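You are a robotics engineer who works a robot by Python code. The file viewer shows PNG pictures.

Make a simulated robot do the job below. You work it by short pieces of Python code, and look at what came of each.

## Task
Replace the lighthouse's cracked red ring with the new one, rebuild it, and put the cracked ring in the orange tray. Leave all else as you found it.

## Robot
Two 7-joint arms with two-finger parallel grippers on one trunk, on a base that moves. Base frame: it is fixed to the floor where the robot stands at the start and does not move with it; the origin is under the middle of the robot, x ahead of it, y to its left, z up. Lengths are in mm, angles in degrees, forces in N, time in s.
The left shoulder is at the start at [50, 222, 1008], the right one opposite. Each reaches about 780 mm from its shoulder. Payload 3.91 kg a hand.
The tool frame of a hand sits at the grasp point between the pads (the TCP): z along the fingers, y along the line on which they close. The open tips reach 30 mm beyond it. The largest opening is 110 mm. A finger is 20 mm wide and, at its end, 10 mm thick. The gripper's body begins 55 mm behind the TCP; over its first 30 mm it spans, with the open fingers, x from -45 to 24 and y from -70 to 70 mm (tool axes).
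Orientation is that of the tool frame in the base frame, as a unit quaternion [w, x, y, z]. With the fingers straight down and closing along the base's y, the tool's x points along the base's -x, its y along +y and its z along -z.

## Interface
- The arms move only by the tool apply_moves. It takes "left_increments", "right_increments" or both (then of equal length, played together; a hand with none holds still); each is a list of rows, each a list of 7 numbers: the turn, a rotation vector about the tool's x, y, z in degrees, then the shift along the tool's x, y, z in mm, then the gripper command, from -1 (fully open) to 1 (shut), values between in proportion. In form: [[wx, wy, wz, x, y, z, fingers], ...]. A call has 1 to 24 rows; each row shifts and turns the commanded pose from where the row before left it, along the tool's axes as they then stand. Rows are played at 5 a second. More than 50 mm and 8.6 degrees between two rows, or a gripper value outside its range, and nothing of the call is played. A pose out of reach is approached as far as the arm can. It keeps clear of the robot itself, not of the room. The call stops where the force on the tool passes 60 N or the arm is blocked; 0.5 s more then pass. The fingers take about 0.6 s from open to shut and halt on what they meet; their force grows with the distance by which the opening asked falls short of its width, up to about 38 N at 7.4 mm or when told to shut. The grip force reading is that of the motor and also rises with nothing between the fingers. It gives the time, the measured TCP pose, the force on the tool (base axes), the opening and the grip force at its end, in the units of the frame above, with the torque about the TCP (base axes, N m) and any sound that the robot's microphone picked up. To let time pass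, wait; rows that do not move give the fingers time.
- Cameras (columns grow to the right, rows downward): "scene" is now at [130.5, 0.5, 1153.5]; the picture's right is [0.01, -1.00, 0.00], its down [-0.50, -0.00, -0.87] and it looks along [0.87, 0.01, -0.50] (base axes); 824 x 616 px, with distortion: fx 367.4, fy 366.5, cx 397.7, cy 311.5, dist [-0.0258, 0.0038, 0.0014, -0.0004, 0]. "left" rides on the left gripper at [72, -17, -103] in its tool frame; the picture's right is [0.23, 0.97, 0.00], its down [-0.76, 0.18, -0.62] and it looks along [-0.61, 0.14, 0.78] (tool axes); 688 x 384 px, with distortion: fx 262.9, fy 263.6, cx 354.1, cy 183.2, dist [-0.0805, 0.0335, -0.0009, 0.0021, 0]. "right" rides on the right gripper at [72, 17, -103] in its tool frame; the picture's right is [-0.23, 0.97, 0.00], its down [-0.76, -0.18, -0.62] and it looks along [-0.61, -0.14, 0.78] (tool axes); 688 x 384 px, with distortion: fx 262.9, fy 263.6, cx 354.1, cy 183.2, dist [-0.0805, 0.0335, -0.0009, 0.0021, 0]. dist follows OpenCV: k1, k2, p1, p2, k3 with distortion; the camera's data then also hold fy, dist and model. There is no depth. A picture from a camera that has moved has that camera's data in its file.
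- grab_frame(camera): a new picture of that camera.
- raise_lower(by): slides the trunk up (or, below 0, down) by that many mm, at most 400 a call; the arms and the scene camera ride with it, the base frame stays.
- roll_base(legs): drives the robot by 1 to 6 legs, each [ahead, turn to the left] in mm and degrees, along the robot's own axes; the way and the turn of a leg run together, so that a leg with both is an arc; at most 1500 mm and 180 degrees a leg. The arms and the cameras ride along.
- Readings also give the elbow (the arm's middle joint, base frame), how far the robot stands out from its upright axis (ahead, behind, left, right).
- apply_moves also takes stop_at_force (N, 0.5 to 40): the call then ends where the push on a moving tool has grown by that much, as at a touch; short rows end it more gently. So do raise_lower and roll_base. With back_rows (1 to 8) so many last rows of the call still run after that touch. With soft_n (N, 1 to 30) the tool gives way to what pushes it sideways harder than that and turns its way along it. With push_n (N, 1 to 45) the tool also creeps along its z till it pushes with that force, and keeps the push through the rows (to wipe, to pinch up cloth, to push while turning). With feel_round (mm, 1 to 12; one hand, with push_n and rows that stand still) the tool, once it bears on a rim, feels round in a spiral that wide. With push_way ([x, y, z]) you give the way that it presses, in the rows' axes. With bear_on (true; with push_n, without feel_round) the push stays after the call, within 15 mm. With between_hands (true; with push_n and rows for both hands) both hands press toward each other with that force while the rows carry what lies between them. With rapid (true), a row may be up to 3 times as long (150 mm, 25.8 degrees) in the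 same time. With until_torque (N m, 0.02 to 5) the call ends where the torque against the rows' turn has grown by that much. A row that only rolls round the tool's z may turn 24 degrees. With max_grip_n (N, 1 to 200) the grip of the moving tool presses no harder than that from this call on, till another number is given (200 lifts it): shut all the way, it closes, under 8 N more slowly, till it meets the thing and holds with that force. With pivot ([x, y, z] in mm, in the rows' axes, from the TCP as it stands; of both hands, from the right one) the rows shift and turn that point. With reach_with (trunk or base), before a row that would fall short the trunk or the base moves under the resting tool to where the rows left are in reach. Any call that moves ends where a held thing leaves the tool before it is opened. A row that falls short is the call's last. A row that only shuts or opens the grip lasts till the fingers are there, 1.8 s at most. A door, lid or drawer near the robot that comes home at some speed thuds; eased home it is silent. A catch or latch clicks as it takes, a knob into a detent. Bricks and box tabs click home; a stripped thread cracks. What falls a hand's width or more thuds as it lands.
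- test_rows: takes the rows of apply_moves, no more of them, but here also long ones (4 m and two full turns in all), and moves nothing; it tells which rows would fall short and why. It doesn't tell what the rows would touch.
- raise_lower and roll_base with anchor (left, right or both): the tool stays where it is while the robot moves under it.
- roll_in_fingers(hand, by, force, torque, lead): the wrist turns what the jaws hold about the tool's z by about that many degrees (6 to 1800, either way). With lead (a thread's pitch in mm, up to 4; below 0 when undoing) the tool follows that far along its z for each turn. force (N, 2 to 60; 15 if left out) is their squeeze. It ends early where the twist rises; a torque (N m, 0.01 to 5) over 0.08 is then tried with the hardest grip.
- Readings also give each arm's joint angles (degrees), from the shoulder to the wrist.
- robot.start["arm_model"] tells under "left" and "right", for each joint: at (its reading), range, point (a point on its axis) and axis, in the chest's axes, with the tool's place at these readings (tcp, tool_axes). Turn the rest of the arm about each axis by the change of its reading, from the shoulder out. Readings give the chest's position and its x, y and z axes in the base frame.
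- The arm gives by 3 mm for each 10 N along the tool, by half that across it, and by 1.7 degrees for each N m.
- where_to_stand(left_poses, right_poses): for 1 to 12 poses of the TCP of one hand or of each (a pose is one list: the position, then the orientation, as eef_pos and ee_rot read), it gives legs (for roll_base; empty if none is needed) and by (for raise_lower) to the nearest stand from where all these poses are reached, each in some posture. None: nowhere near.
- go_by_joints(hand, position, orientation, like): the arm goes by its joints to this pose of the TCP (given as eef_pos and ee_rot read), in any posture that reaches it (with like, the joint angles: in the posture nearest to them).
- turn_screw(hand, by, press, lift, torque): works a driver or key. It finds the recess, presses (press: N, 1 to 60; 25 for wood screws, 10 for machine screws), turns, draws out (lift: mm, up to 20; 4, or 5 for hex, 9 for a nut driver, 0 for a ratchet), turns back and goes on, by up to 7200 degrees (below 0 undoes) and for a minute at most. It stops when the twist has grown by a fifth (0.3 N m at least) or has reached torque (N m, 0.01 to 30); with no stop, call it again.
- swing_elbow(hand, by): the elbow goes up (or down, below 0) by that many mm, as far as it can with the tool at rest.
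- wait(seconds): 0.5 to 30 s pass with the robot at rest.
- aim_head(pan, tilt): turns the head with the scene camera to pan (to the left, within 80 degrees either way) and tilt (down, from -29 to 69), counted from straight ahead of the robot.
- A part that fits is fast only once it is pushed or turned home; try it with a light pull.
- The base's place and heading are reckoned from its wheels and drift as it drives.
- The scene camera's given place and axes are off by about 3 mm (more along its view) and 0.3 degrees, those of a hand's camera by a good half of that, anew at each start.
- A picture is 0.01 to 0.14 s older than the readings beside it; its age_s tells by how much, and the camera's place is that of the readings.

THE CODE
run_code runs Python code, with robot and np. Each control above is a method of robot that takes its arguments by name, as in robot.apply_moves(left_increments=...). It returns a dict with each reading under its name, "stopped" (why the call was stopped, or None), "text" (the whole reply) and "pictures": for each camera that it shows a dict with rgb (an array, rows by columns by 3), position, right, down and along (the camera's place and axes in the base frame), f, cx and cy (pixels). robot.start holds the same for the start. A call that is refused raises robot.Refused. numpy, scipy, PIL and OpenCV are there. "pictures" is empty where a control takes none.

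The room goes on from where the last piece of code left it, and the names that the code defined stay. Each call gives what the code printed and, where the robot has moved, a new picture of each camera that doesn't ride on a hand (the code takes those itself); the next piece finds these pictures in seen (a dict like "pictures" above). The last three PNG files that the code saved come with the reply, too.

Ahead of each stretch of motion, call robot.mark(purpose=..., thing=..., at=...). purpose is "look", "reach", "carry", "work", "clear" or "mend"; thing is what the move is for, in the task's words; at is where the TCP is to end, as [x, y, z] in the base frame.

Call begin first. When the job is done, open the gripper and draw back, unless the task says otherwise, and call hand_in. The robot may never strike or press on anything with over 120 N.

Request:
begin()

```text
The code runs in /workdir/runs/start0.
t: 0.0
left_eef_pos: [361.0, 178.9, 1025.5]
left_ee_rot: [0.0, 0.0, 1.0, 0.001]
left_force: [0.3, 0.4, -0.4]
left_moment: [0.03, 0.02, 0.04]
left_grip_width: 110.0
left_gripper_force: 0.1
left_joint angles: [116.7, 46.0, -81.4, 108.1, 117.7, -109.6, 68.4]
left_elbow: [245.0, 422.2, 1107.4]
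right_eef_pos: [383.6, -124.9, 1027.3]
right_ee_rot: [-0.001, 0.0, 1.0, 0.0]
right_force: [0.9, -0.3, -0.3]
right_moment: [0.05, 0.03, 0.0]
right_grip_width: 109.7
right_gripper_force: 0.0
right_joint angles: [106.5, 32.8, -69.8, 100.3, -69.3, 115.2, -105.3]
right_elbow: [298.4, -368.2, 1088.5]
trunk travel left (down, up): [-250.0, 232.0]
robot x, y, heading: [-0.1, -1.8, 0.0]
stands out: [429.0, 293.0, 487.0, 436.0]
chest position: [0.3, 1.0, 1007.7]
chest axes: [[1.0, 0.0, 0.0], [0.0, 1.0, 0.0], [0.0, 0.0, 1.0]]
head pan, tilt: [0.3, 29.8]
at 0 s; pictures: scene
```

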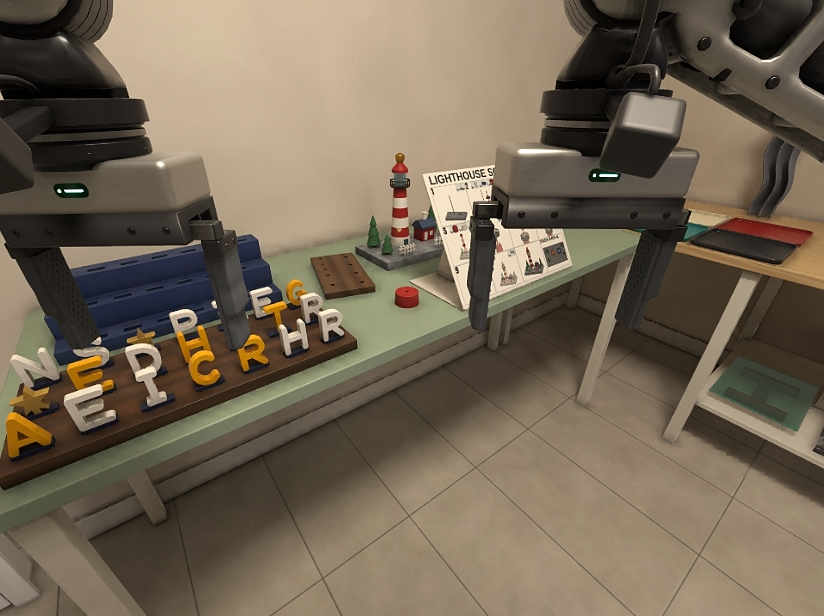

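```python
import cv2, numpy as np
from PIL import Image
print(robot.start.keys())
for k,v in robot.start.items():
    if k not in ('pictures','text'): print(k, v)
p=robot.start['pictures']['scene']
print({k:v for k,v in p.items() if k!='rgb'})
im=Image.fromarray(p['rgb'])
im.crop((290,130,620,340)).resize((1650,1050),Image.LANCZOS).save('a.png')
r=robot.grab_frame(camera='left'); Image.fromarray(r['pictures']['left']['rgb']).save('l.png')
r=robot.grab_frame(camera='right'); Image.fromarray(r['pictures']['right']['rgb']).save('r.png')
print({k:v for k,v in r['pictures']['right'].items() if k!='rgb'})
```

```text
dict_keys(['stopped', 'text', 't', 'left_eef_pos', 'left_ee_rot', 'left_force', 'left_moment', 'left_grip_width', 'left_gripper_force', 'left_joint angles', 'left_elbow', 'right_eef_pos', 'right_ee_rot', 'right_force', 'right_moment', 'right_grip_width', 'right_gripper_force', 'right_joint angles', 'right_elbow', 'trunk travel left (down, up)', 'robot x, y, heading', 'stands out', 'chest position', 'chest axes', 'head pan, tilt', 'pictures', 'arm_model'])
stopped None
t 0.0
left_eef_pos [361.0, 178.9, 1025.5]
left_ee_rot [0.0, 0.0, 1.0, 0.001]
left_force [0.3, 0.4, -0.4]
left_moment [0.03, 0.02, 0.04]
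left_grip_width 110.0
left_gripper_force 0.1
left_joint angles [116.7, 46.0, -81.4, 108.1, 117.7, -109.6, 68.4]
left_elbow [245.0, 422.2, 1107.4]
right_eef_pos [383.6, -124.9, 1027.3]
right_ee_rot [-0.001, 0.0, 1.0, 0.0]
right_force [0.9, -0.3, -0.3]
right_moment [0.05, 0.03, 0.0]
right_grip_width 109.7
right_gripper_force 0.0
right_joint angles [106.5, 32.8, -69.8, 100.3, -69.3, 115.2, -105.3]
right_elbow [298.4, -368.2, 1088.5]
trunk travel left (down, up) [-250.0, 232.0]
robot x, y, heading [-0.1, -1.8, 0.0]
stands out [429.0, 293.0, 487.0, 436.0]
chest position [0.3, 1.0, 1007.7]
chest axes [[1.0, 0.0, 0.0], [0.0, 1.0, 0.0], [0.0, 0.0, 1.0]]
head pan, tilt [0.3, 29.8]
arm_model {'left': {'at': [116.72, 46.03, -81.36, 108.08, 117.71, -109.59, 68.4], 'range': [[-66.0, 170.0], [-23.0, 147.0], [-147.0, 147.0], [2.0, 144.0], [-164.0, 164.0], [-115.0, 115.0], [-172.0, 172.0]], 'point': [[50.0, 157.8, 0.0], [50.0, 222.2, 0.0], [105.4, 286.5, 27.9], [245.9, 422.7, 102.0], [293.3, 351.4, 141.6], [361.3, 179.9, 207.2], [361.3, 179.9, 152.2]], 'axis': [[0.0, -1.0, 0.0], [-0.4496, 0.0, 0.8932], [-0.6201, -0.7197, -0.3122], [0.5411, -0.1043, -0.8345], [-0.3476, 0.8758, -0.3348], [-0.9295, -0.3687, 0.0005], [0.0006, -0.0002, 1.0]], 'slides': [False, False, False, False, False, False, False], 'tcp': [361.2, 179.9, 17.2], 'tool_axes': [[-1.0, -0.0007, 0.0006], [-0.0007, 1.0, 0.0002], [-0.0006, 0.0002, -1.0]]}, 'right': {'at': [106.47, 32.8, -69.79, 100.28, -69.35, 115.16, -105.35], 'range': [[-66.0, 170.0], [-23.0, 147.0], [-147.0, 147.0], [2.0, 144.0], [-164.0, 164.0], [-115.0, 115.0], [-172.0, 172.0]], 'point': [[50.0, -157.8, 0.0], [50.0, -222.2, 0.0], [122.0, -270.6, 21.3], [297.7, -367.7, 80.4], [337.0, -295.1, 126.0], [383.9, -124.2, 209.3], [383.9, -124.2, 154.3]], 'axis': [[0.0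, -1.0, 0.0], [0.2835, 0.0, -0.959], [0.8061, -0.5417, 0.2383], [-0.4455, -0.2903, 0.8469], [0.2395, 0.8728, 0.4252], [-0.9643, 0.2647, -0.0001], [0.0001, 0.0, -1.0]], 'slides': [False, False, False, False, False, False, False], 'tcp': [383.9, -124.2, 19.3], 'tool_axes': [[-1.0, -0.0001, -0.0001], [-0.0001, 1.0, 0.0], [0.0001, 0.0, -1.0]]}}
{'position': array([1.3050e+02, 5.0000e-01, 1.1535e+03]), 'right': array([ 0.006, -1.   ,  0.   ]), 'down': array([-0.4972, -0.003 , -0.8676]), 'along': array([ 0.8676,  0.0052, -0.4972]), 'f': 367.4, 'cx': 397.7, 'cy': 311.5, 'fy': 366.5, 'dist': array([-0.0258,  0.0038,  0.0014, -0.0004,  0.    ]), 'model': 'radial', 'age_s': 0.023}
{'position': array([ 312. , -106.4, 1129.9]), 'right': array([ 2.277e-01,  9.738e-01, -5.000e-04]), 'down': array([ 0.7613, -0.1776,  0.6237]), 'along': array([ 0.6072, -0.1424, -0.7817]), 'f': 262.9, 'cx': 354.1, 'cy': 183.2, 'fy': 263.6, 'dist': array([-0.0805,  0.0335, -0.0009,  0.0021,  0.    ]), 'model': 'radial', 'age_s': 0.051}
at 0 s; pictures: a.png, l.png, r.png
```

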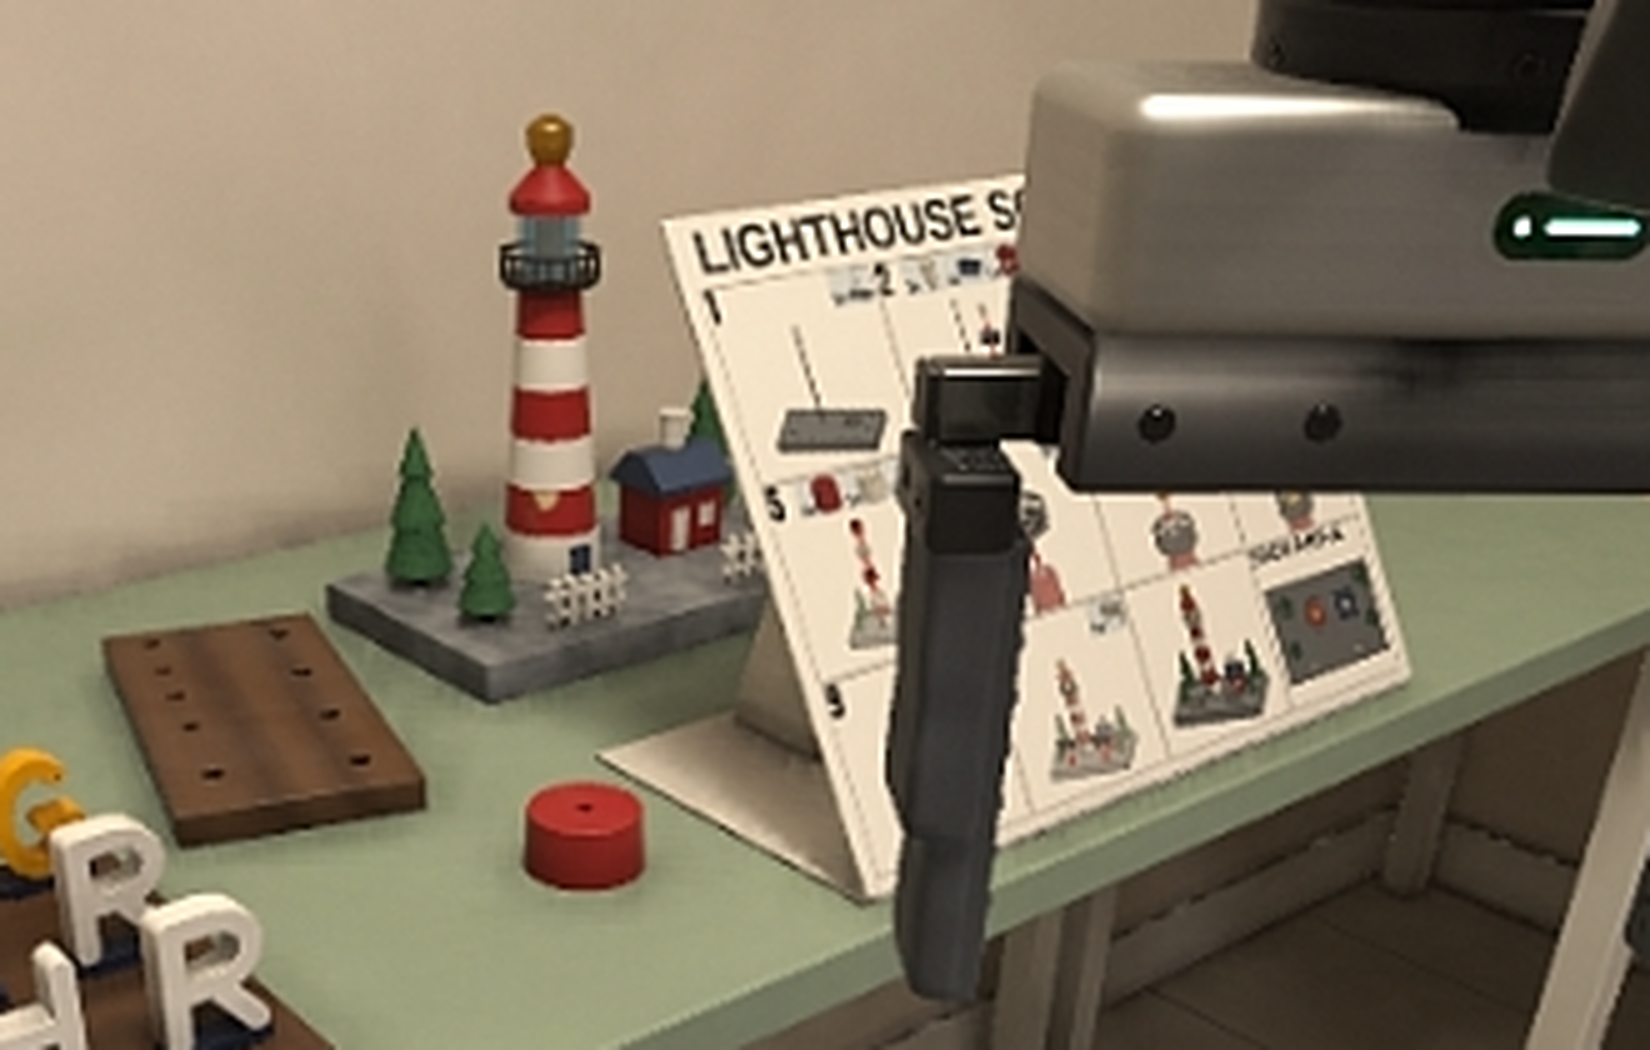

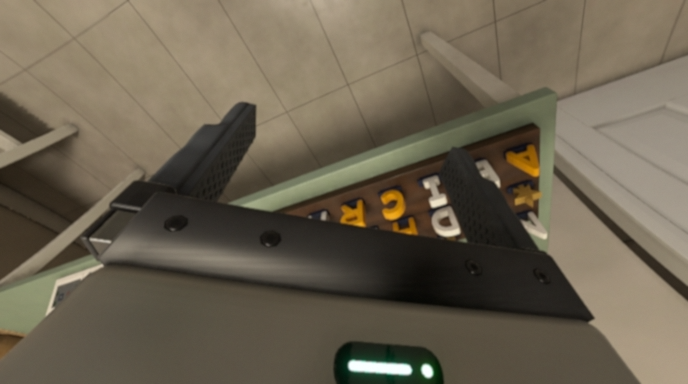

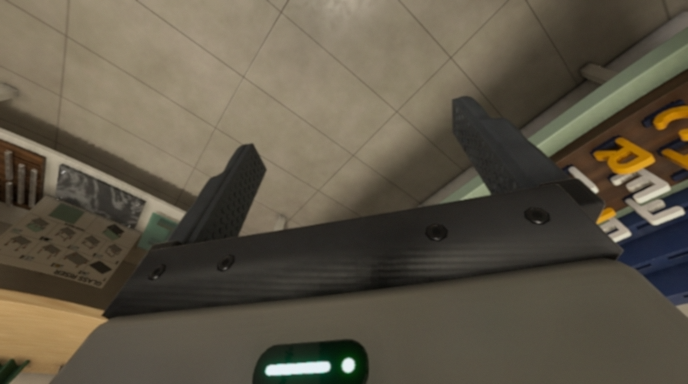

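```python
from scipy.spatial.transform import Rotation as Rot
def K(p): return np.array([[p['f'],0,p['cx']],[0,p.get('fy',p['f']),p['cy']],[0,0,1.]])
def Rm(p): return np.stack([p['right'],p['down'],p['along']],1)
def ray(p,u,v):
    x=cv2.undistortPointsIter(np.array([[[u,v]]],float),K(p),np.array(p['dist'],float),None,None,(cv2.TERM_CRITERIA_COUNT|cv2.TERM_CRITERIA_EPS,50,1e-9))[0,0]
    d=Rm(p)@np.array([x[0],x[1],1.]); return np.array(p['position'],float), d/np.linalg.norm(d)
def onz(p,u,v,z):
    o,d=ray(p,u,v); return o+d*(z-o[2])/d[2]
def proj(p,X):
    X=np.atleast_2d(np.array(X,float)); c=(X-np.array(p['position']))@np.linalg.inv(Rm(p)).T
    return cv2.projectPoints(c,np.zeros(3),np.zeros(3),K(p),np.array(p['dist'],float))[0][:,0]
def tri(obs):
    A=np.zeros((3,3));b=np.zeros(3);rs=[]
    for p,u,v in obs:
        o,d=ray(p,u,v);M=np.eye(3)-np.outer(d,d);A+=M;b+=M@o;rs.append((o,M))
    X=np.linalg.solve(A,b); return X,[np.linalg.norm(M@(X-o)) for o,M in rs]
def zoom(p,box,s,name,grid=10,pts=None,rot=False):
    from PIL import ImageDraw
    x0,y0,x1,y1=box
    im=Image.fromarray(p['rgb']).crop(box).resize((int((x1-x0)*s),int((y1-y0)*s)),Image.BICUBIC)
    d=ImageDraw.Draw(im)
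    if grid:
        for x in range((x0//grid+1)*grid,x1,grid):
            X=(x-x0+.5)*s; d.line([X,0,X,8],fill=(0,255,255)); d.text((X+2,8),str(x),fill=(0,255,255))
        for y in range((y0//grid+1)*grid,y1,grid):
            Y=(y-y0+.5)*s; d.line([0,Y,8,Y],fill=(0,255,255)); d.text((10,Y-5),str(y),fill=(0,255,255))
    if pts is not None:
        for u,v in pts:
            X=(u-x0+.5)*s;Y=(v-y0+.5)*s; d.ellipse([X-1.5,Y-1.5,X+1.5,Y+1.5],fill=(0,255,0))
    im.save(name)
S0=robot.start['pictures']['scene']
robot.mark(purpose='look',thing='orange tray',at=[383.6,-124.9,1027.3])
r=robot.aim_head(pan=-50,tilt=25)
print(r['text'])
```

```text
t: 1.6
left_eef_pos: [361.0, 178.9, 1025.5]
left_ee_rot: [0.0, 0.0, 1.0, 0.001]
left_force: [0.7, 0.8, 0.0]
left_moment: [0.03, 0.02, -0.02]
left_grip_width: 110.0
left_gripper_force: 0.2
left_joint angles: [116.7, 46.0, -81.4, 108.1, 117.7, -109.6, 68.4]
left_elbow: [245.0, 422.2, 1107.4]
right_eef_pos: [383.6, -124.8, 1027.3]
right_ee_rot: [-0.001, 0.0, 1.0, 0.0]
right_force: [0.3, -0.3, 0.1]
right_moment: [0.01, -0.01, 0.01]
right_grip_width: 109.7
right_gripper_force: 0.1
right_joint angles: [106.5, 32.8, -69.8, 100.3, -69.3, 115.2, -105.3]
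right_elbow: [298.4, -368.2, 1088.5]
trunk travel left (down, up): [-250.0, 232.0]
robot x, y, heading: [-0.1, -1.8, 0.0]
stands out: [429.0, 293.0, 486.0, 436.0]
chest position: [0.3, 1.0, 1007.7]
chest axes: [[1.0, 0.0, 0.0], [0.0, 1.0, 0.0], [0.0, 0.0, 1.0]]
head pan, tilt: [-49.9, 24.9]
at 2 s; pictures: scene
```

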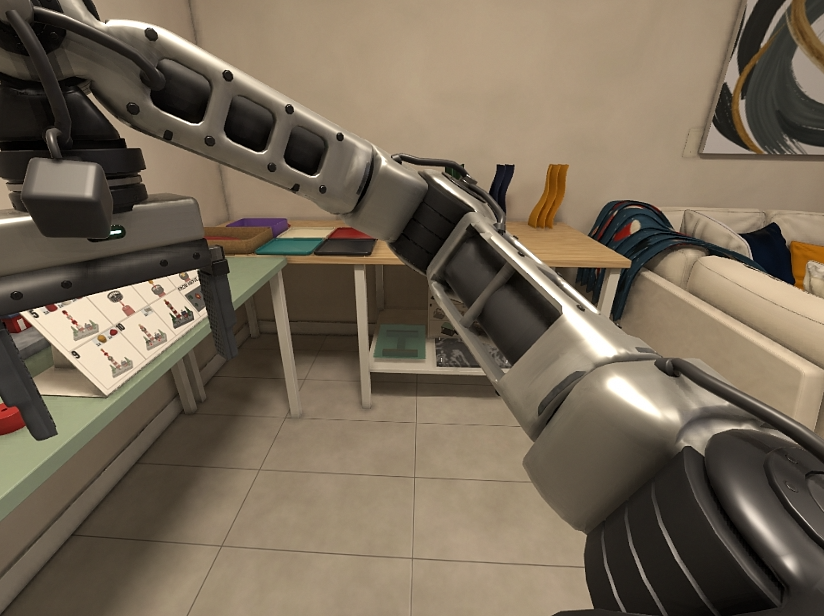

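```python
S1=seen['scene']
zoom(S1,(170,190,420,290),6,'a.png',20)
zoom(S1,(0,250,240,420),6,'b.png',20)
zoom(S0,(600,180,824,290),6,'c.png',20)
```

```text
at 2 s; pictures: a.png, b.png, c.png
```

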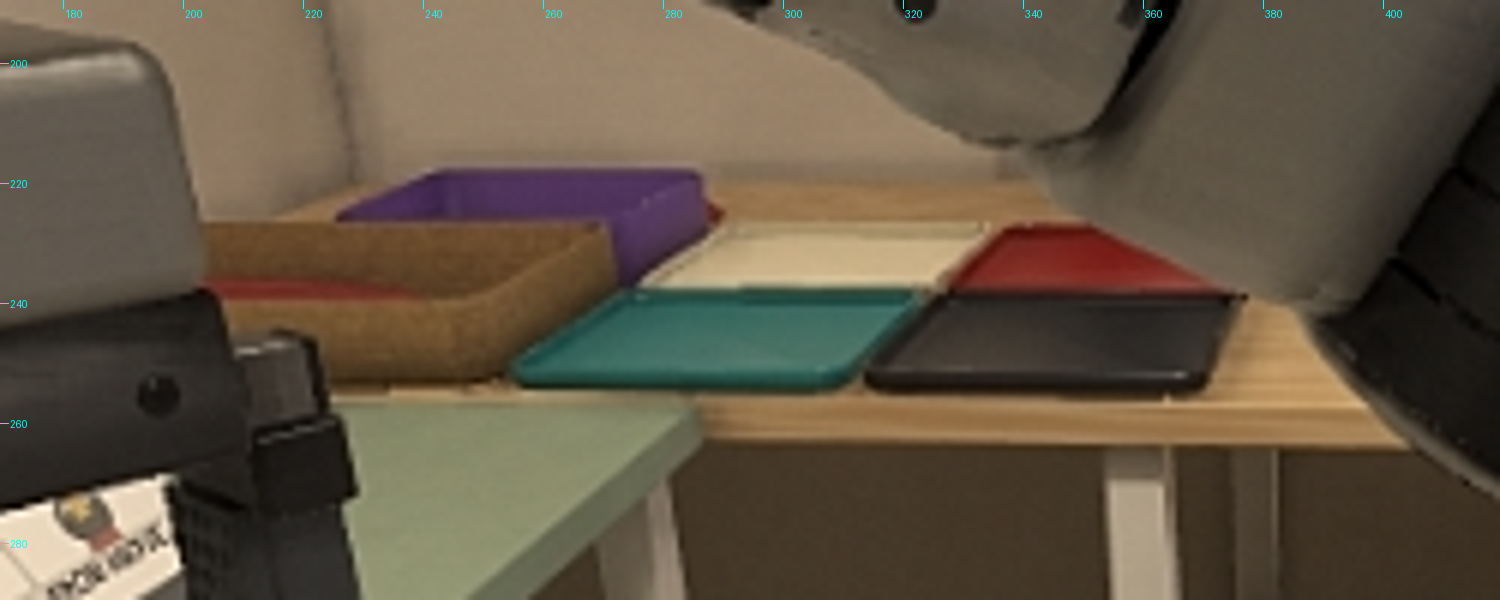

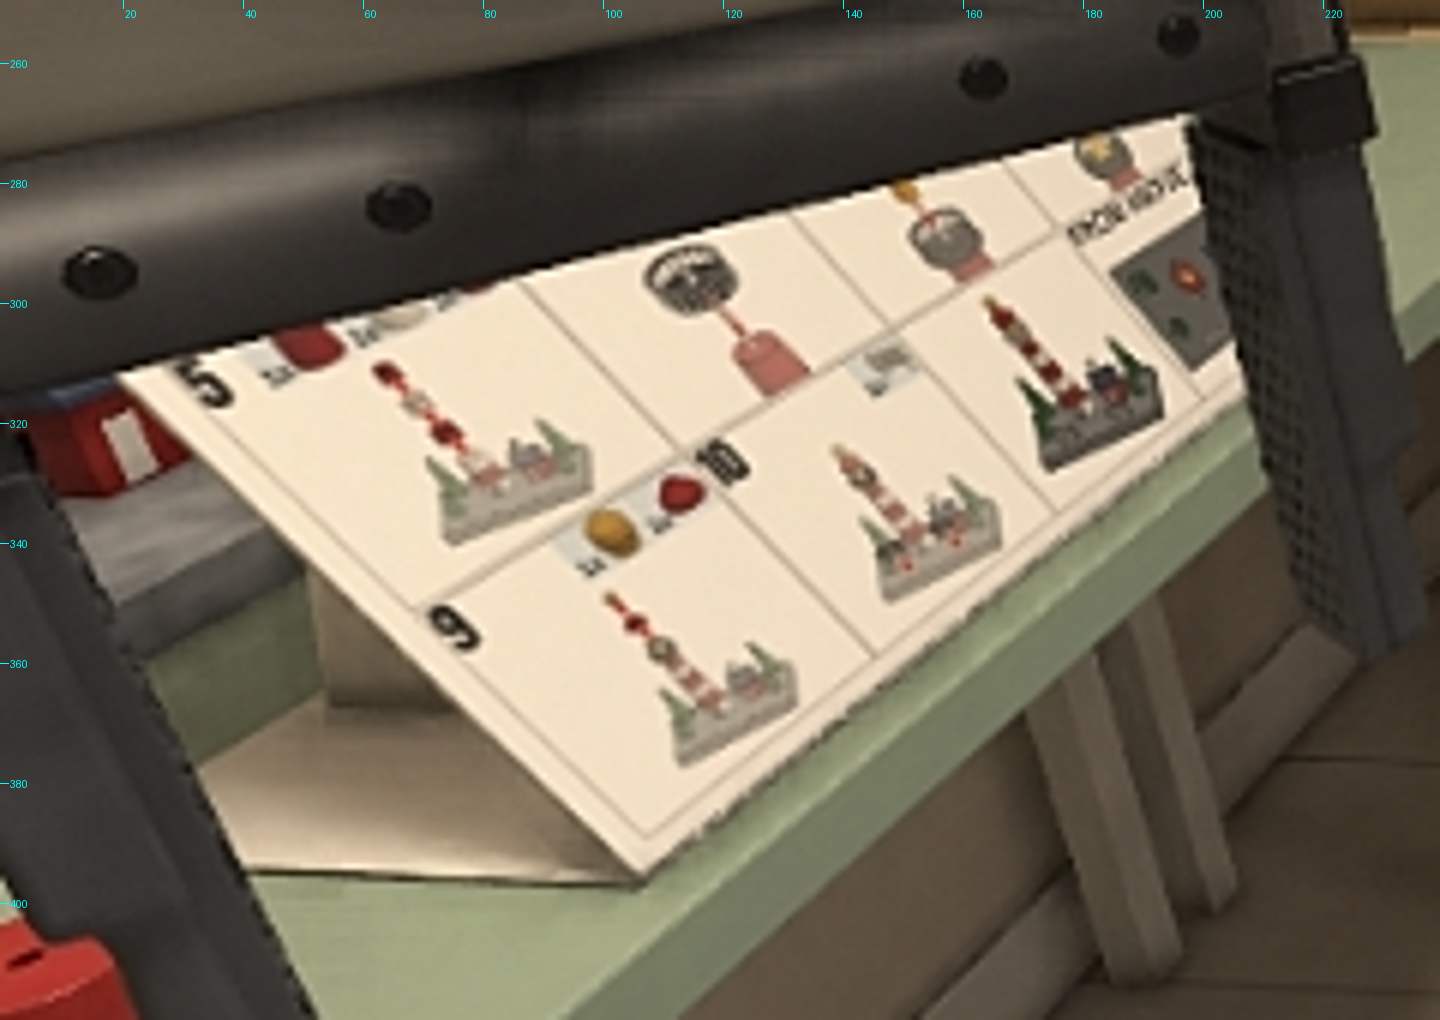

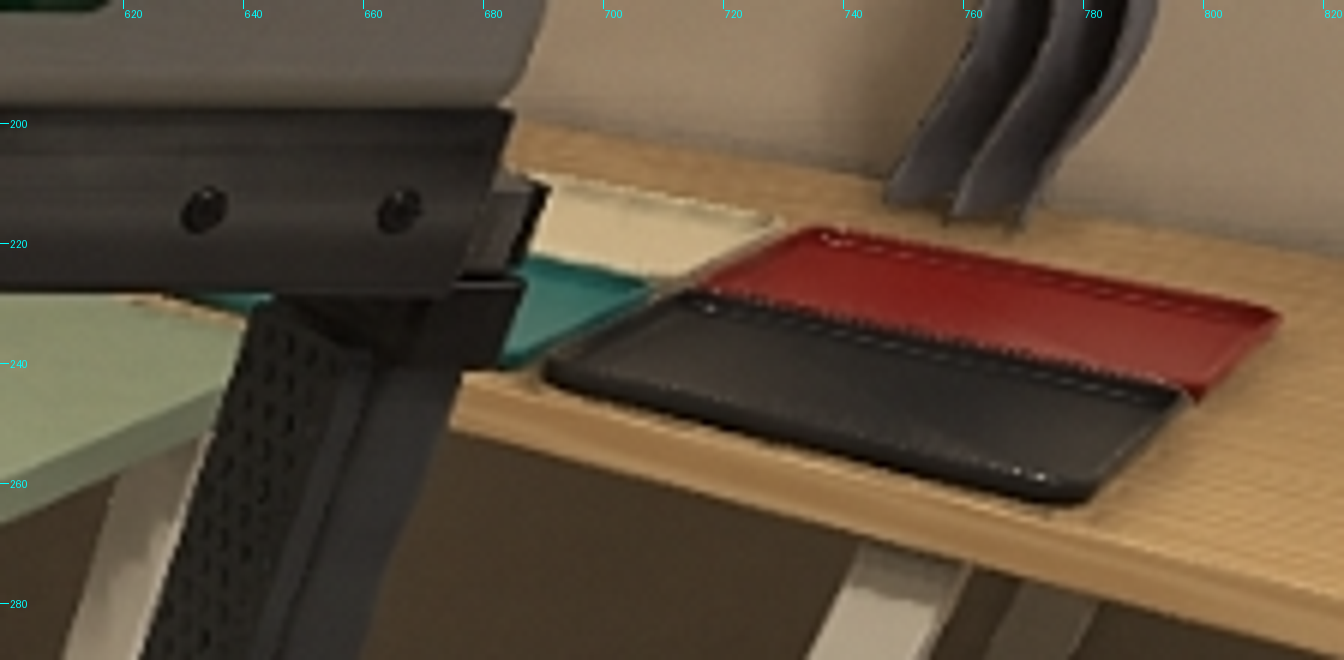

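```python
print('leg foot',onz(S0,585,404,0), onz(S1,297,417,0), onz(S1,367,408,0))
for z in (700,750,800,850):
    print(z,'corner',onz(S0,641,233,z).round(), onz(S1,286,258,z).round(),'edge',onz(S0,0,512,z).round(),onz(S0,400,335,z).round(),'ring',onz(S0,406.5,302,z).round(),'LH',onz(S0,401,243,z+20).round())
zoom(S0,(300,140,580,340),5.5,'a.png',20)
```

```text
leg foot [1327.34594738 -818.59818925    0.        ] [1316.17924207 -791.67887707    0.        ] [ 1112.49640529 -1047.00654649     0.        ]
700 corner [1572. -978.  700.] [1469. -942.  700.] edge [399. 515. 700.] [816.  -1. 700.] ring [972. -17. 700.] LH [1375.   -4.  720.]
750 corner [1413. -870.  750.] [1321. -848.  750.] edge [369. 459. 750.] [741.  -0. 750.] ring [879. -15. 750.] LH [1231.   -3.  770.]
800 corner [1254. -762.  800.] [1172. -753.  800.] edge [340. 402. 800.] [665.  -0. 800.] ring [786. -13. 800.] LH [1088.   -3.  820.]
850 corner [1095. -654.  850.] [1024. -659.  850.] edge [310. 345. 850.] [589.  -0. 850.] ring [694. -11. 850.] LH [944.  -2. 870.]
at 2 s; pictures: a.png
```

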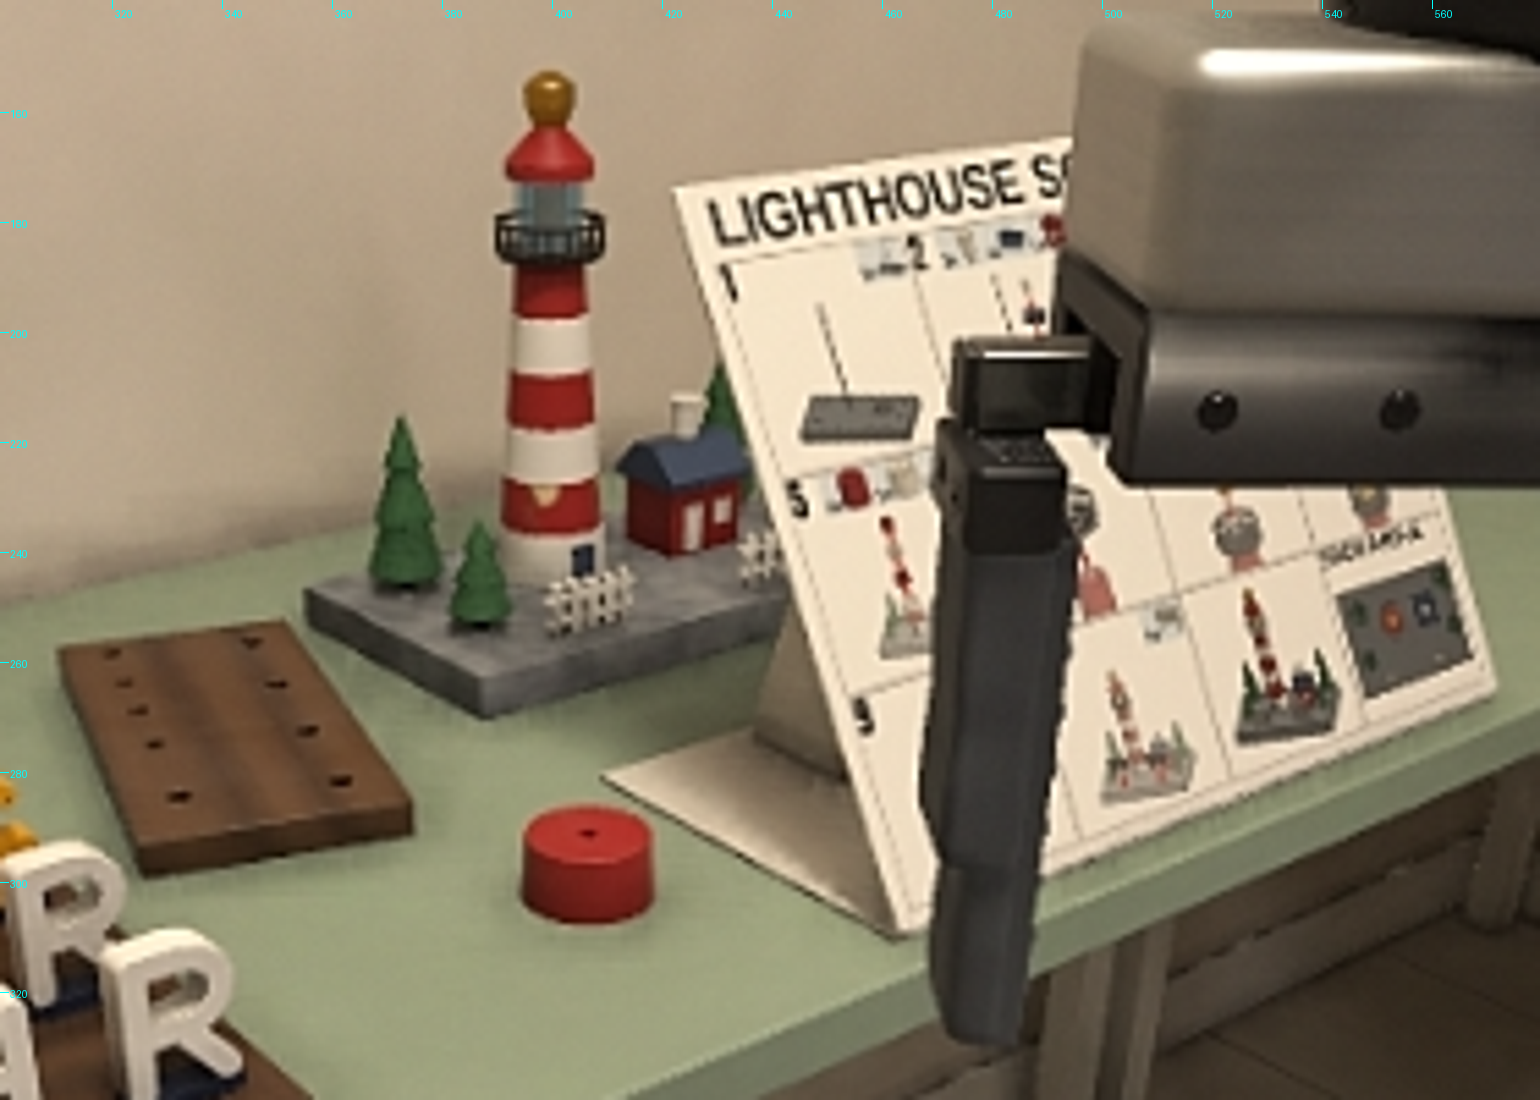

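```python
robot.mark(purpose='look',thing='lighthouse and orange tray',at=[383.6,-124.9,1227.3])
r=robot.raise_lower(by=200)
S2=robot.grab_frame(camera='scene')['pictures']['scene']
Image.fromarray(S2['rgb']).save('a.png')
r=robot.aim_head(pan=-5,tilt=33)
print(r['text'])
```

```text
t: 6.2
left_eef_pos: [361.5, 179.1, 1224.1]
left_ee_rot: [0.0, 0.0, 1.0, 0.001]
left_force: [0.3, 0.3, -0.5]
left_moment: [0.0, 0.03, 0.02]
left_grip_width: 110.0
left_gripper_force: 0.0
left_joint angles: [116.7, 46.0, -81.3, 108.1, 117.7, -109.6, 68.4]
left_elbow: [245.4, 422.5, 1311.1]
right_eef_pos: [383.9, -123.2, 1227.6]
right_ee_rot: [-0.001, 0.0, 1.0, 0.0]
right_force: [-0.2, 0.1, 0.1]
right_moment: [0.02, -0.06, -0.01]
right_grip_width: 109.7
right_gripper_force: 0.1
right_joint angles: [106.5, 32.8, -69.8, 100.3, -69.4, 115.2, -105.4]
right_elbow: [299.8, -368.0, 1289.0]
trunk travel left (down, up): [-450.0, 32.0]
robot x, y, heading: [-0.1, -1.8, 0.0]
stands out: [429.0, 293.0, 487.0, 436.0]
chest position: [-0.8, 0.1, 1207.0]
chest axes: [[1.0, 0.0, 0.0], [0.0, 1.0, 0.0], [0.0, 0.0, 1.0]]
head pan, tilt: [-5.1, 33.0]
at 6 s; pictures: scene, a.png
```

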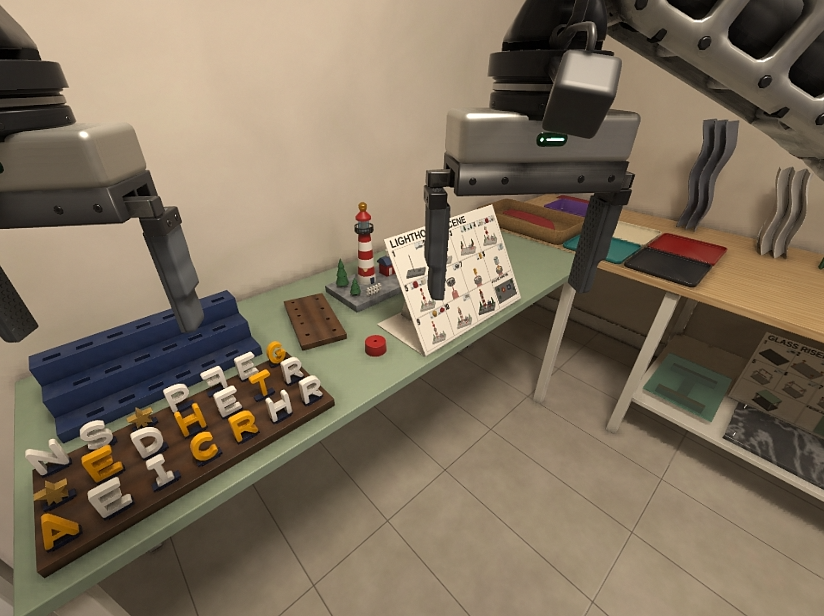

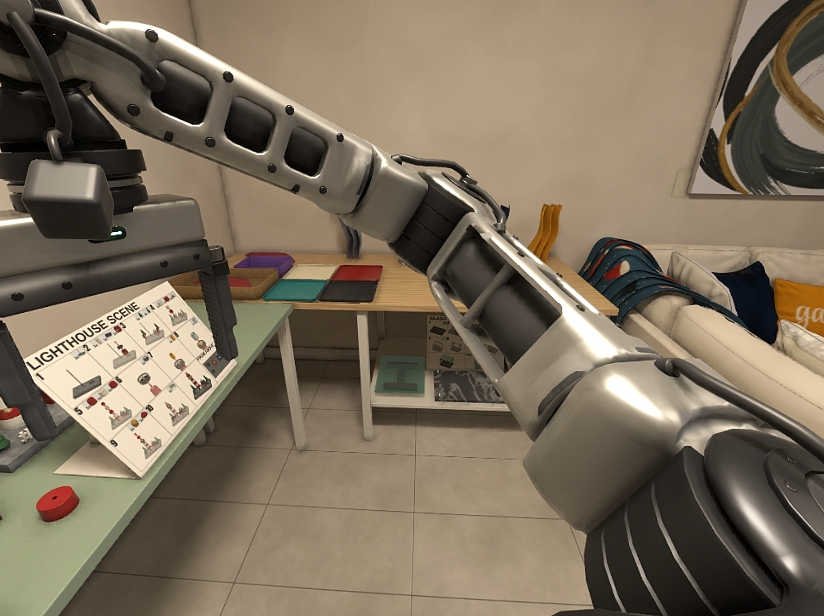

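```python
S3=seen['scene']
zoom(S3,(270,185,550,375),5.5,'a.png',20)
zoom(S2,(0,270,250,530),5,'b.png',20)
zoom(S3,(470,170,750,310),5.5,'c.png',20)
```

```text
at 6 s; pictures: a.png, b.png, c.png
```

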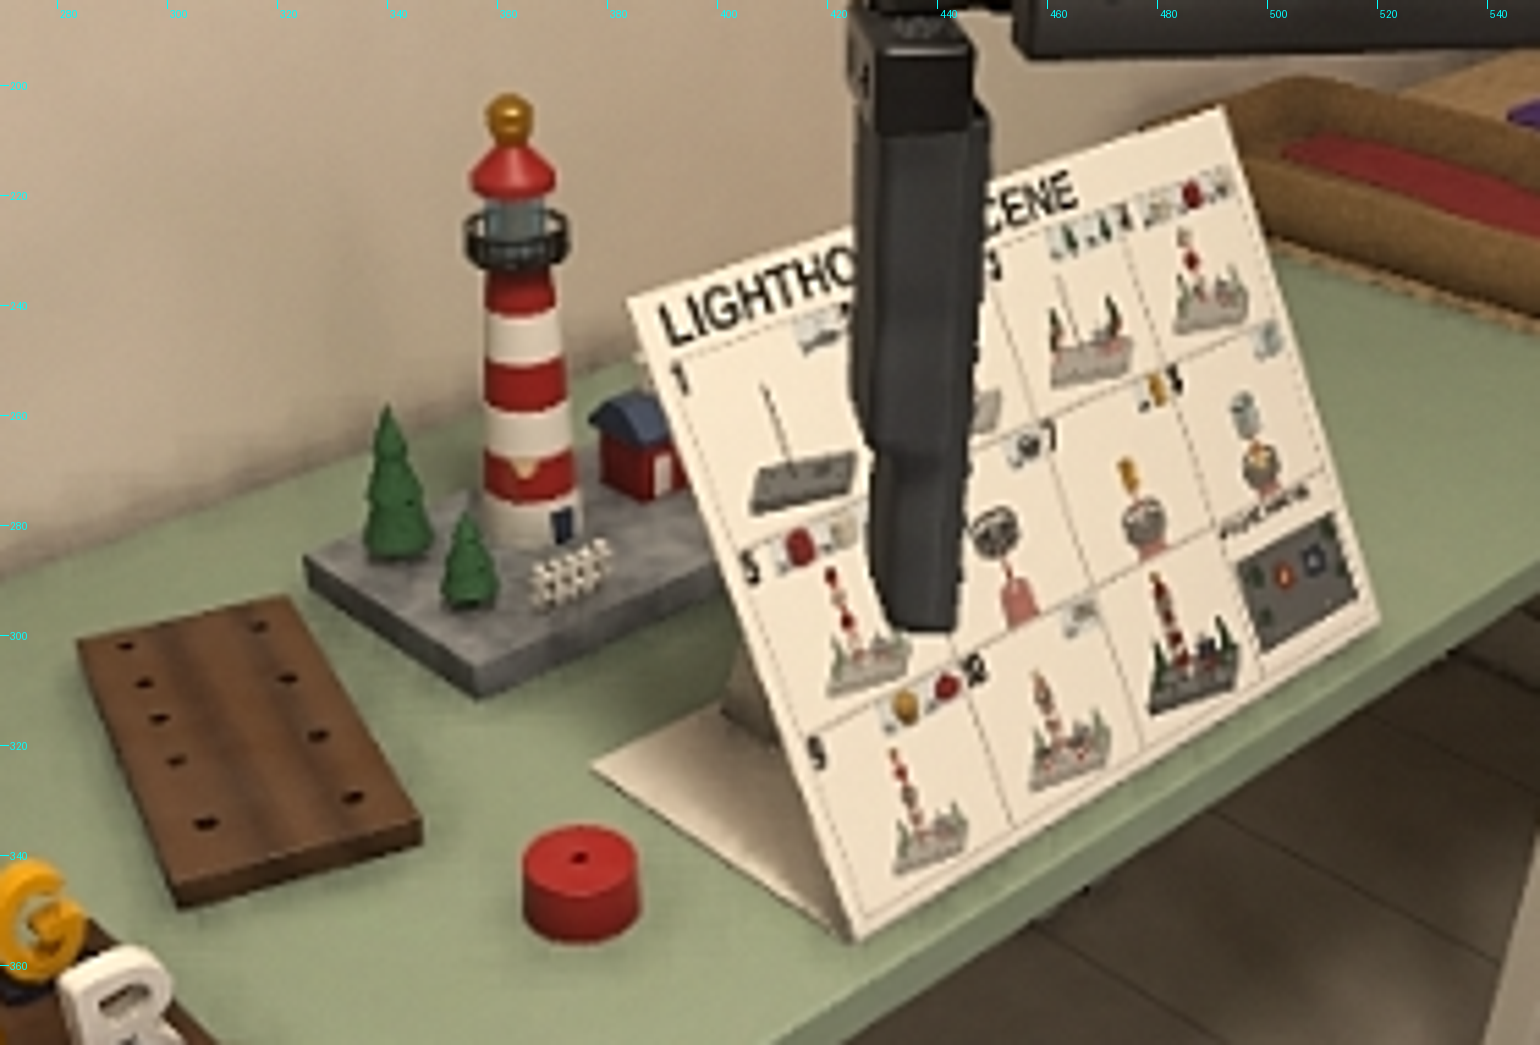

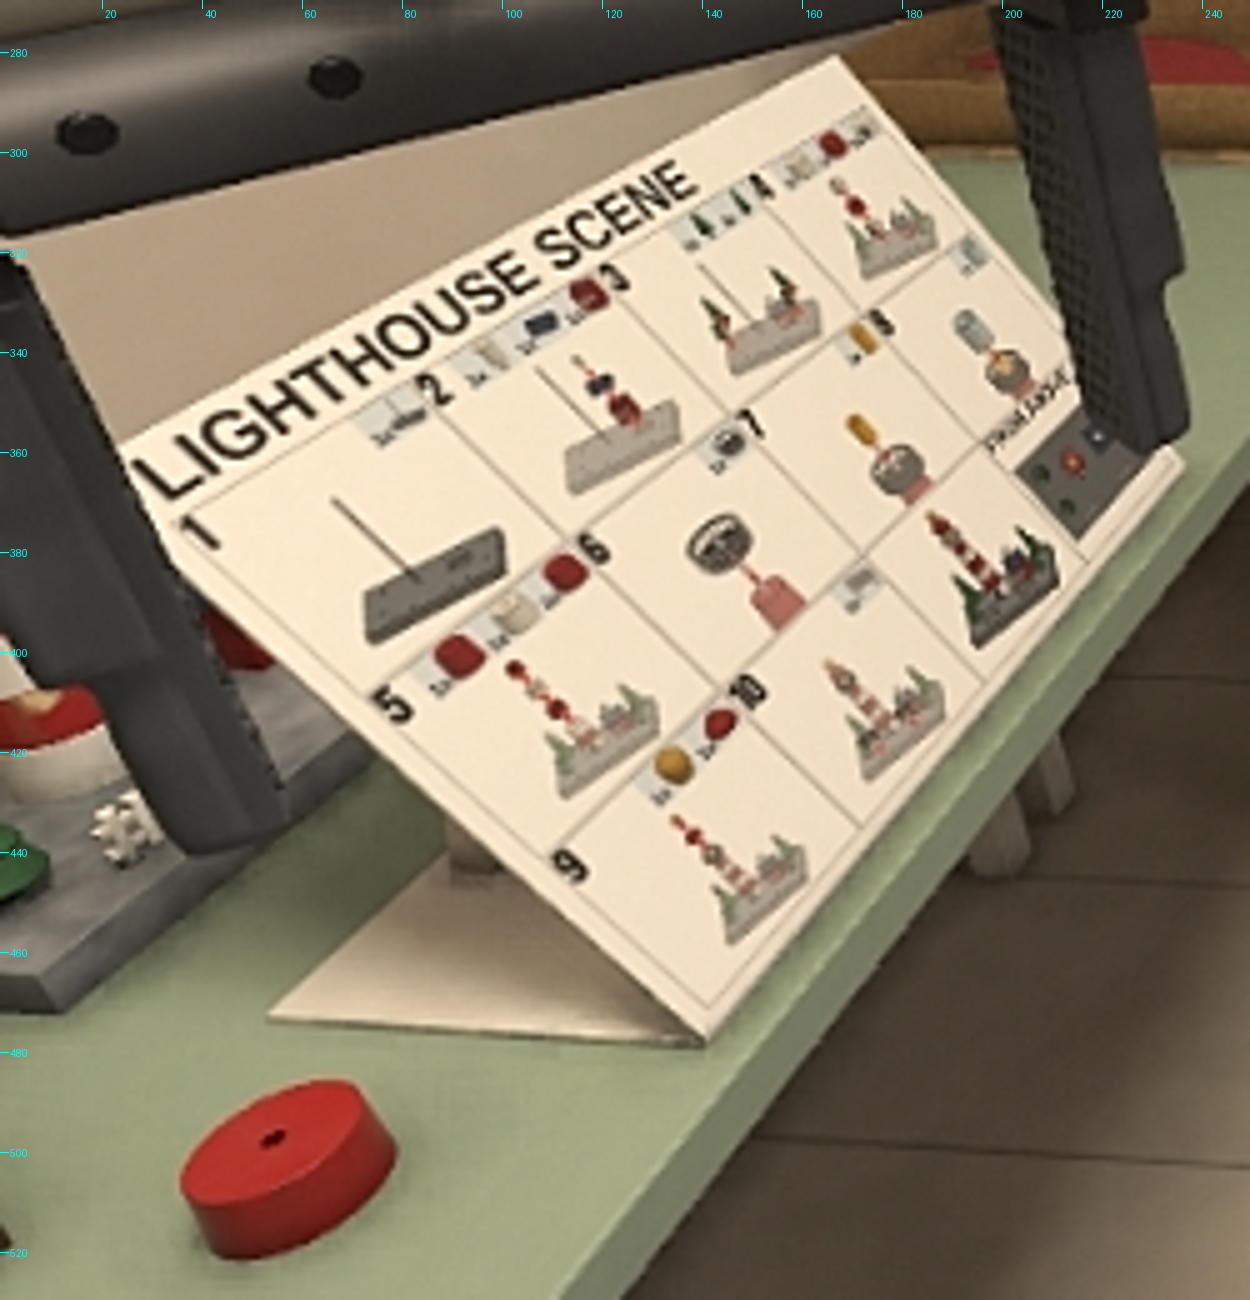

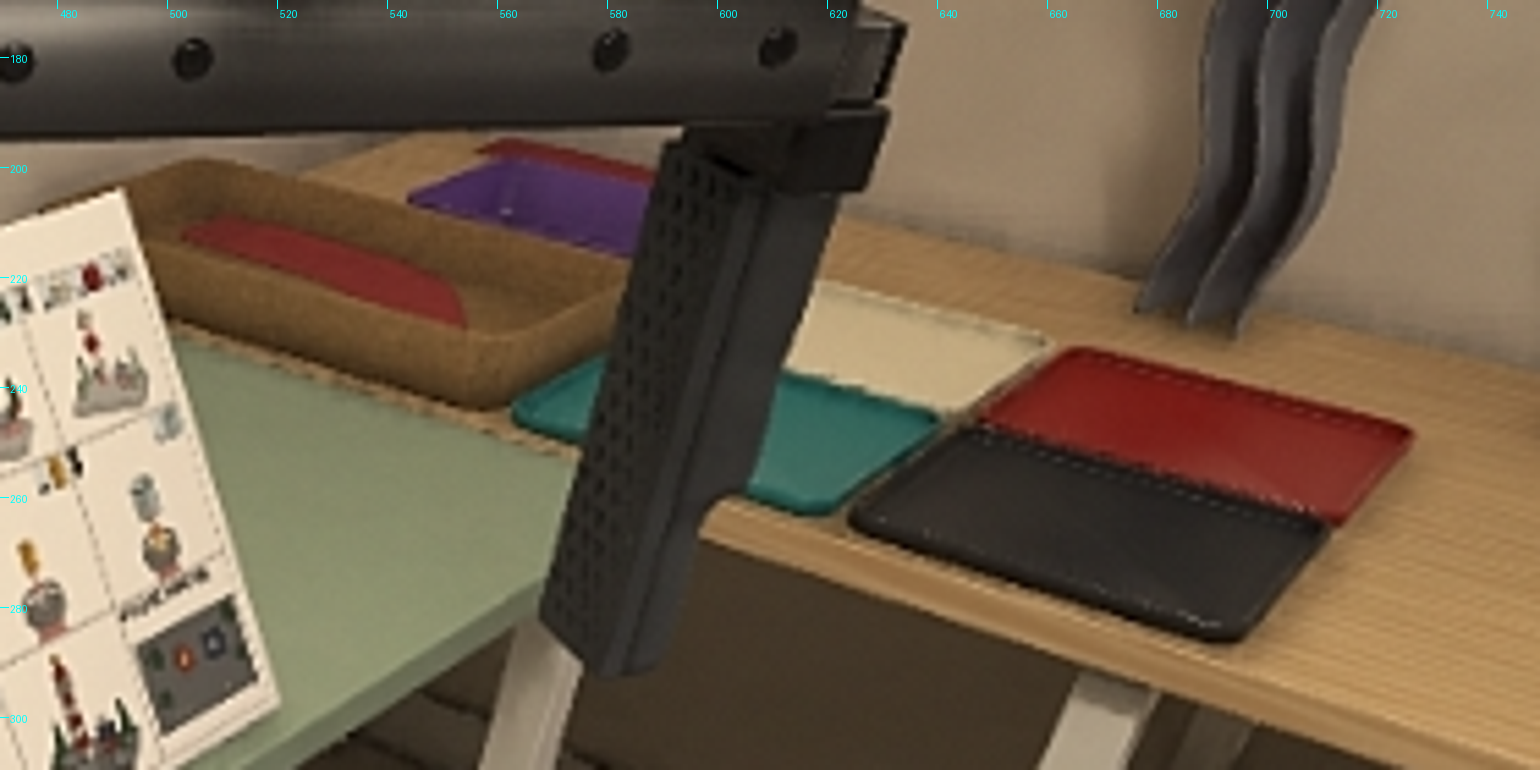

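```python
def c0(x,y): return (S0,300+x/5.5-.5,140+y/5.5-.5)
def c3(x,y): return (S3,270+x/5.5-.5,185+y/5.5-.5)
pts={'newring top':[c0(589,833),c3(579,857)],
'knob':[c0(549,96),c3(509,116)],
'plate near top':[c0(485,678),c3(477,668)],
'plate near bot':[c0(485,718),c3(479,699)],
'plate left top':[c0(304,591),c3(303,557)],
'sheet TL':[c0(672,188),c3(627,297)],
'sheet BL':[c0(900,937),c3(857,941)],
'sheet BR':[c0(1497,690),c3(1381,622)],
'sheet foot':[c0(602,777),c3(590,766)],
'tree big':[c0(401,416),c3(387,403)],
'tree small':[c0(479,520),c3(465,508)],
'board FL':[c0(57,648),c3(77,641)],
'board FR':[c0(287,620),c3(290,594)],
'board NR':[c0(411,797),c3(421,817)],
'board NR bot':[c0(413,832),c3(423,843)],
'board NL bot':[c0(141,876),c3(180,910)],
'chip':[c0(545,495),c3(523,469)],
'door':[c0(583,560),c3(562,525)],
}
for k,o in pts.items():
    X,e=tri(o); print(k,X.round(1),np.round(e,1))
```

```text
newring top [861.  -14.9 787.7] [0.1 0.1]
knob [1198.4    2.2 1025.7] [0.2 0.2]
plate near top [1031.4   32.3  785.1] [0.1 0.1]
plate near bot [1037.8   32.7  761.6] [0. 0.]
plate left top [1177.3  135.   776.2] [0.1 0.1]
sheet TL [ 944.   -45.8 1023.1] [0.6 0.6]
sheet BL [ 821.6 -137.2  762. ] [0.4 0.4]
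sheet BR [1064.9 -471.6  767.3] [0.6 0.6]
sheet foot [970.1 -23.2 761.7] [0.4 0.4]
tree big [1176.8   78.6  872.2] [0.5 0.5]
tree small [1115.    36.7  836.2] [0.4 0.4]
board FL [1093.3  251.1  776. ] [0.6 0.6]
board FR [1137.1  139.5  774.6] [0.3 0.3]
board NR [905.6  59.  782.2] [1. 1.]
board NR bot [910.7  59.3 763. ] [0.7 0.7]
board NL bot [868.3 169.  763.7] [0.9 0.9]
chip [1164.1    4.2  834. ] [0.1 0.1]
door [1156.5  -16.2  801.1] [0.2 0.2]
at 6 s; pictures: none, as the robot has not moved
```

```python
def plan(p,z,x0,x1,y0,y1,s,name,step=100,marks=None):
    W=int((y1-y0)*s);H=int((x1-x0)*s)
    yy,xx=np.meshgrid(y1-np.arange(W)/s,x1-np.arange(H)/s)
    X=np.stack([xx.ravel(),yy.ravel(),np.full(xx.size,z)],1)
    c=(X-np.array(p['position']))@np.linalg.inv(Rm(p)).T
    a=c[:,0]/c[:,2];b=c[:,1]/c[:,2];r2=a*a+b*b;k1,k2,p1,p2,k3=p['dist'];f=1+k1*r2+k2*r2*r2
    u=p['f']*(a*f+2*p1*a*b+p2*(r2+2*a*a))+p['cx'];v=p['fy']*(b*f+p1*(r2+2*b*b)+2*p2*a*b)+p['cy']
    u[c[:,2]<=0]=-1
    im=cv2.remap(np.ascontiguousarray(p['rgb']),u.reshape(H,W).astype('f4'),v.reshape(H,W).astype('f4'),cv2.INTER_CUBIC)
    for x in range(int(np.ceil(x0/step))*step,int(x1),step):
        Y=int((x1-x)*s);cv2.line(im,(0,Y),(W,Y),(0,200,255),1);cv2.putText(im,str(x),(2,Y-2),0,.45,(0,255,255),1)
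    for y in range(int(np.ceil(y0/step))*step,int(y1),step):
        Xp=int((y1-y)*s);cv2.line(im,(Xp,0),(Xp,H),(0,200,255),1);cv2.putText(im,str(y),(Xp+2,12),0,.45,(0,255,255),1)
    if marks is not None:
        for m in marks: cv2.circle(im,(int((y1-m[1])*s),int((x1-m[0])*s)),int(m[2]*s),(255,0,255),1)
    Image.fromarray(im).save(name)
plan(S3,761,200,1900,-1100,900,0.75,'a.png')
```

```text
at 6 s; pictures: a.png
```

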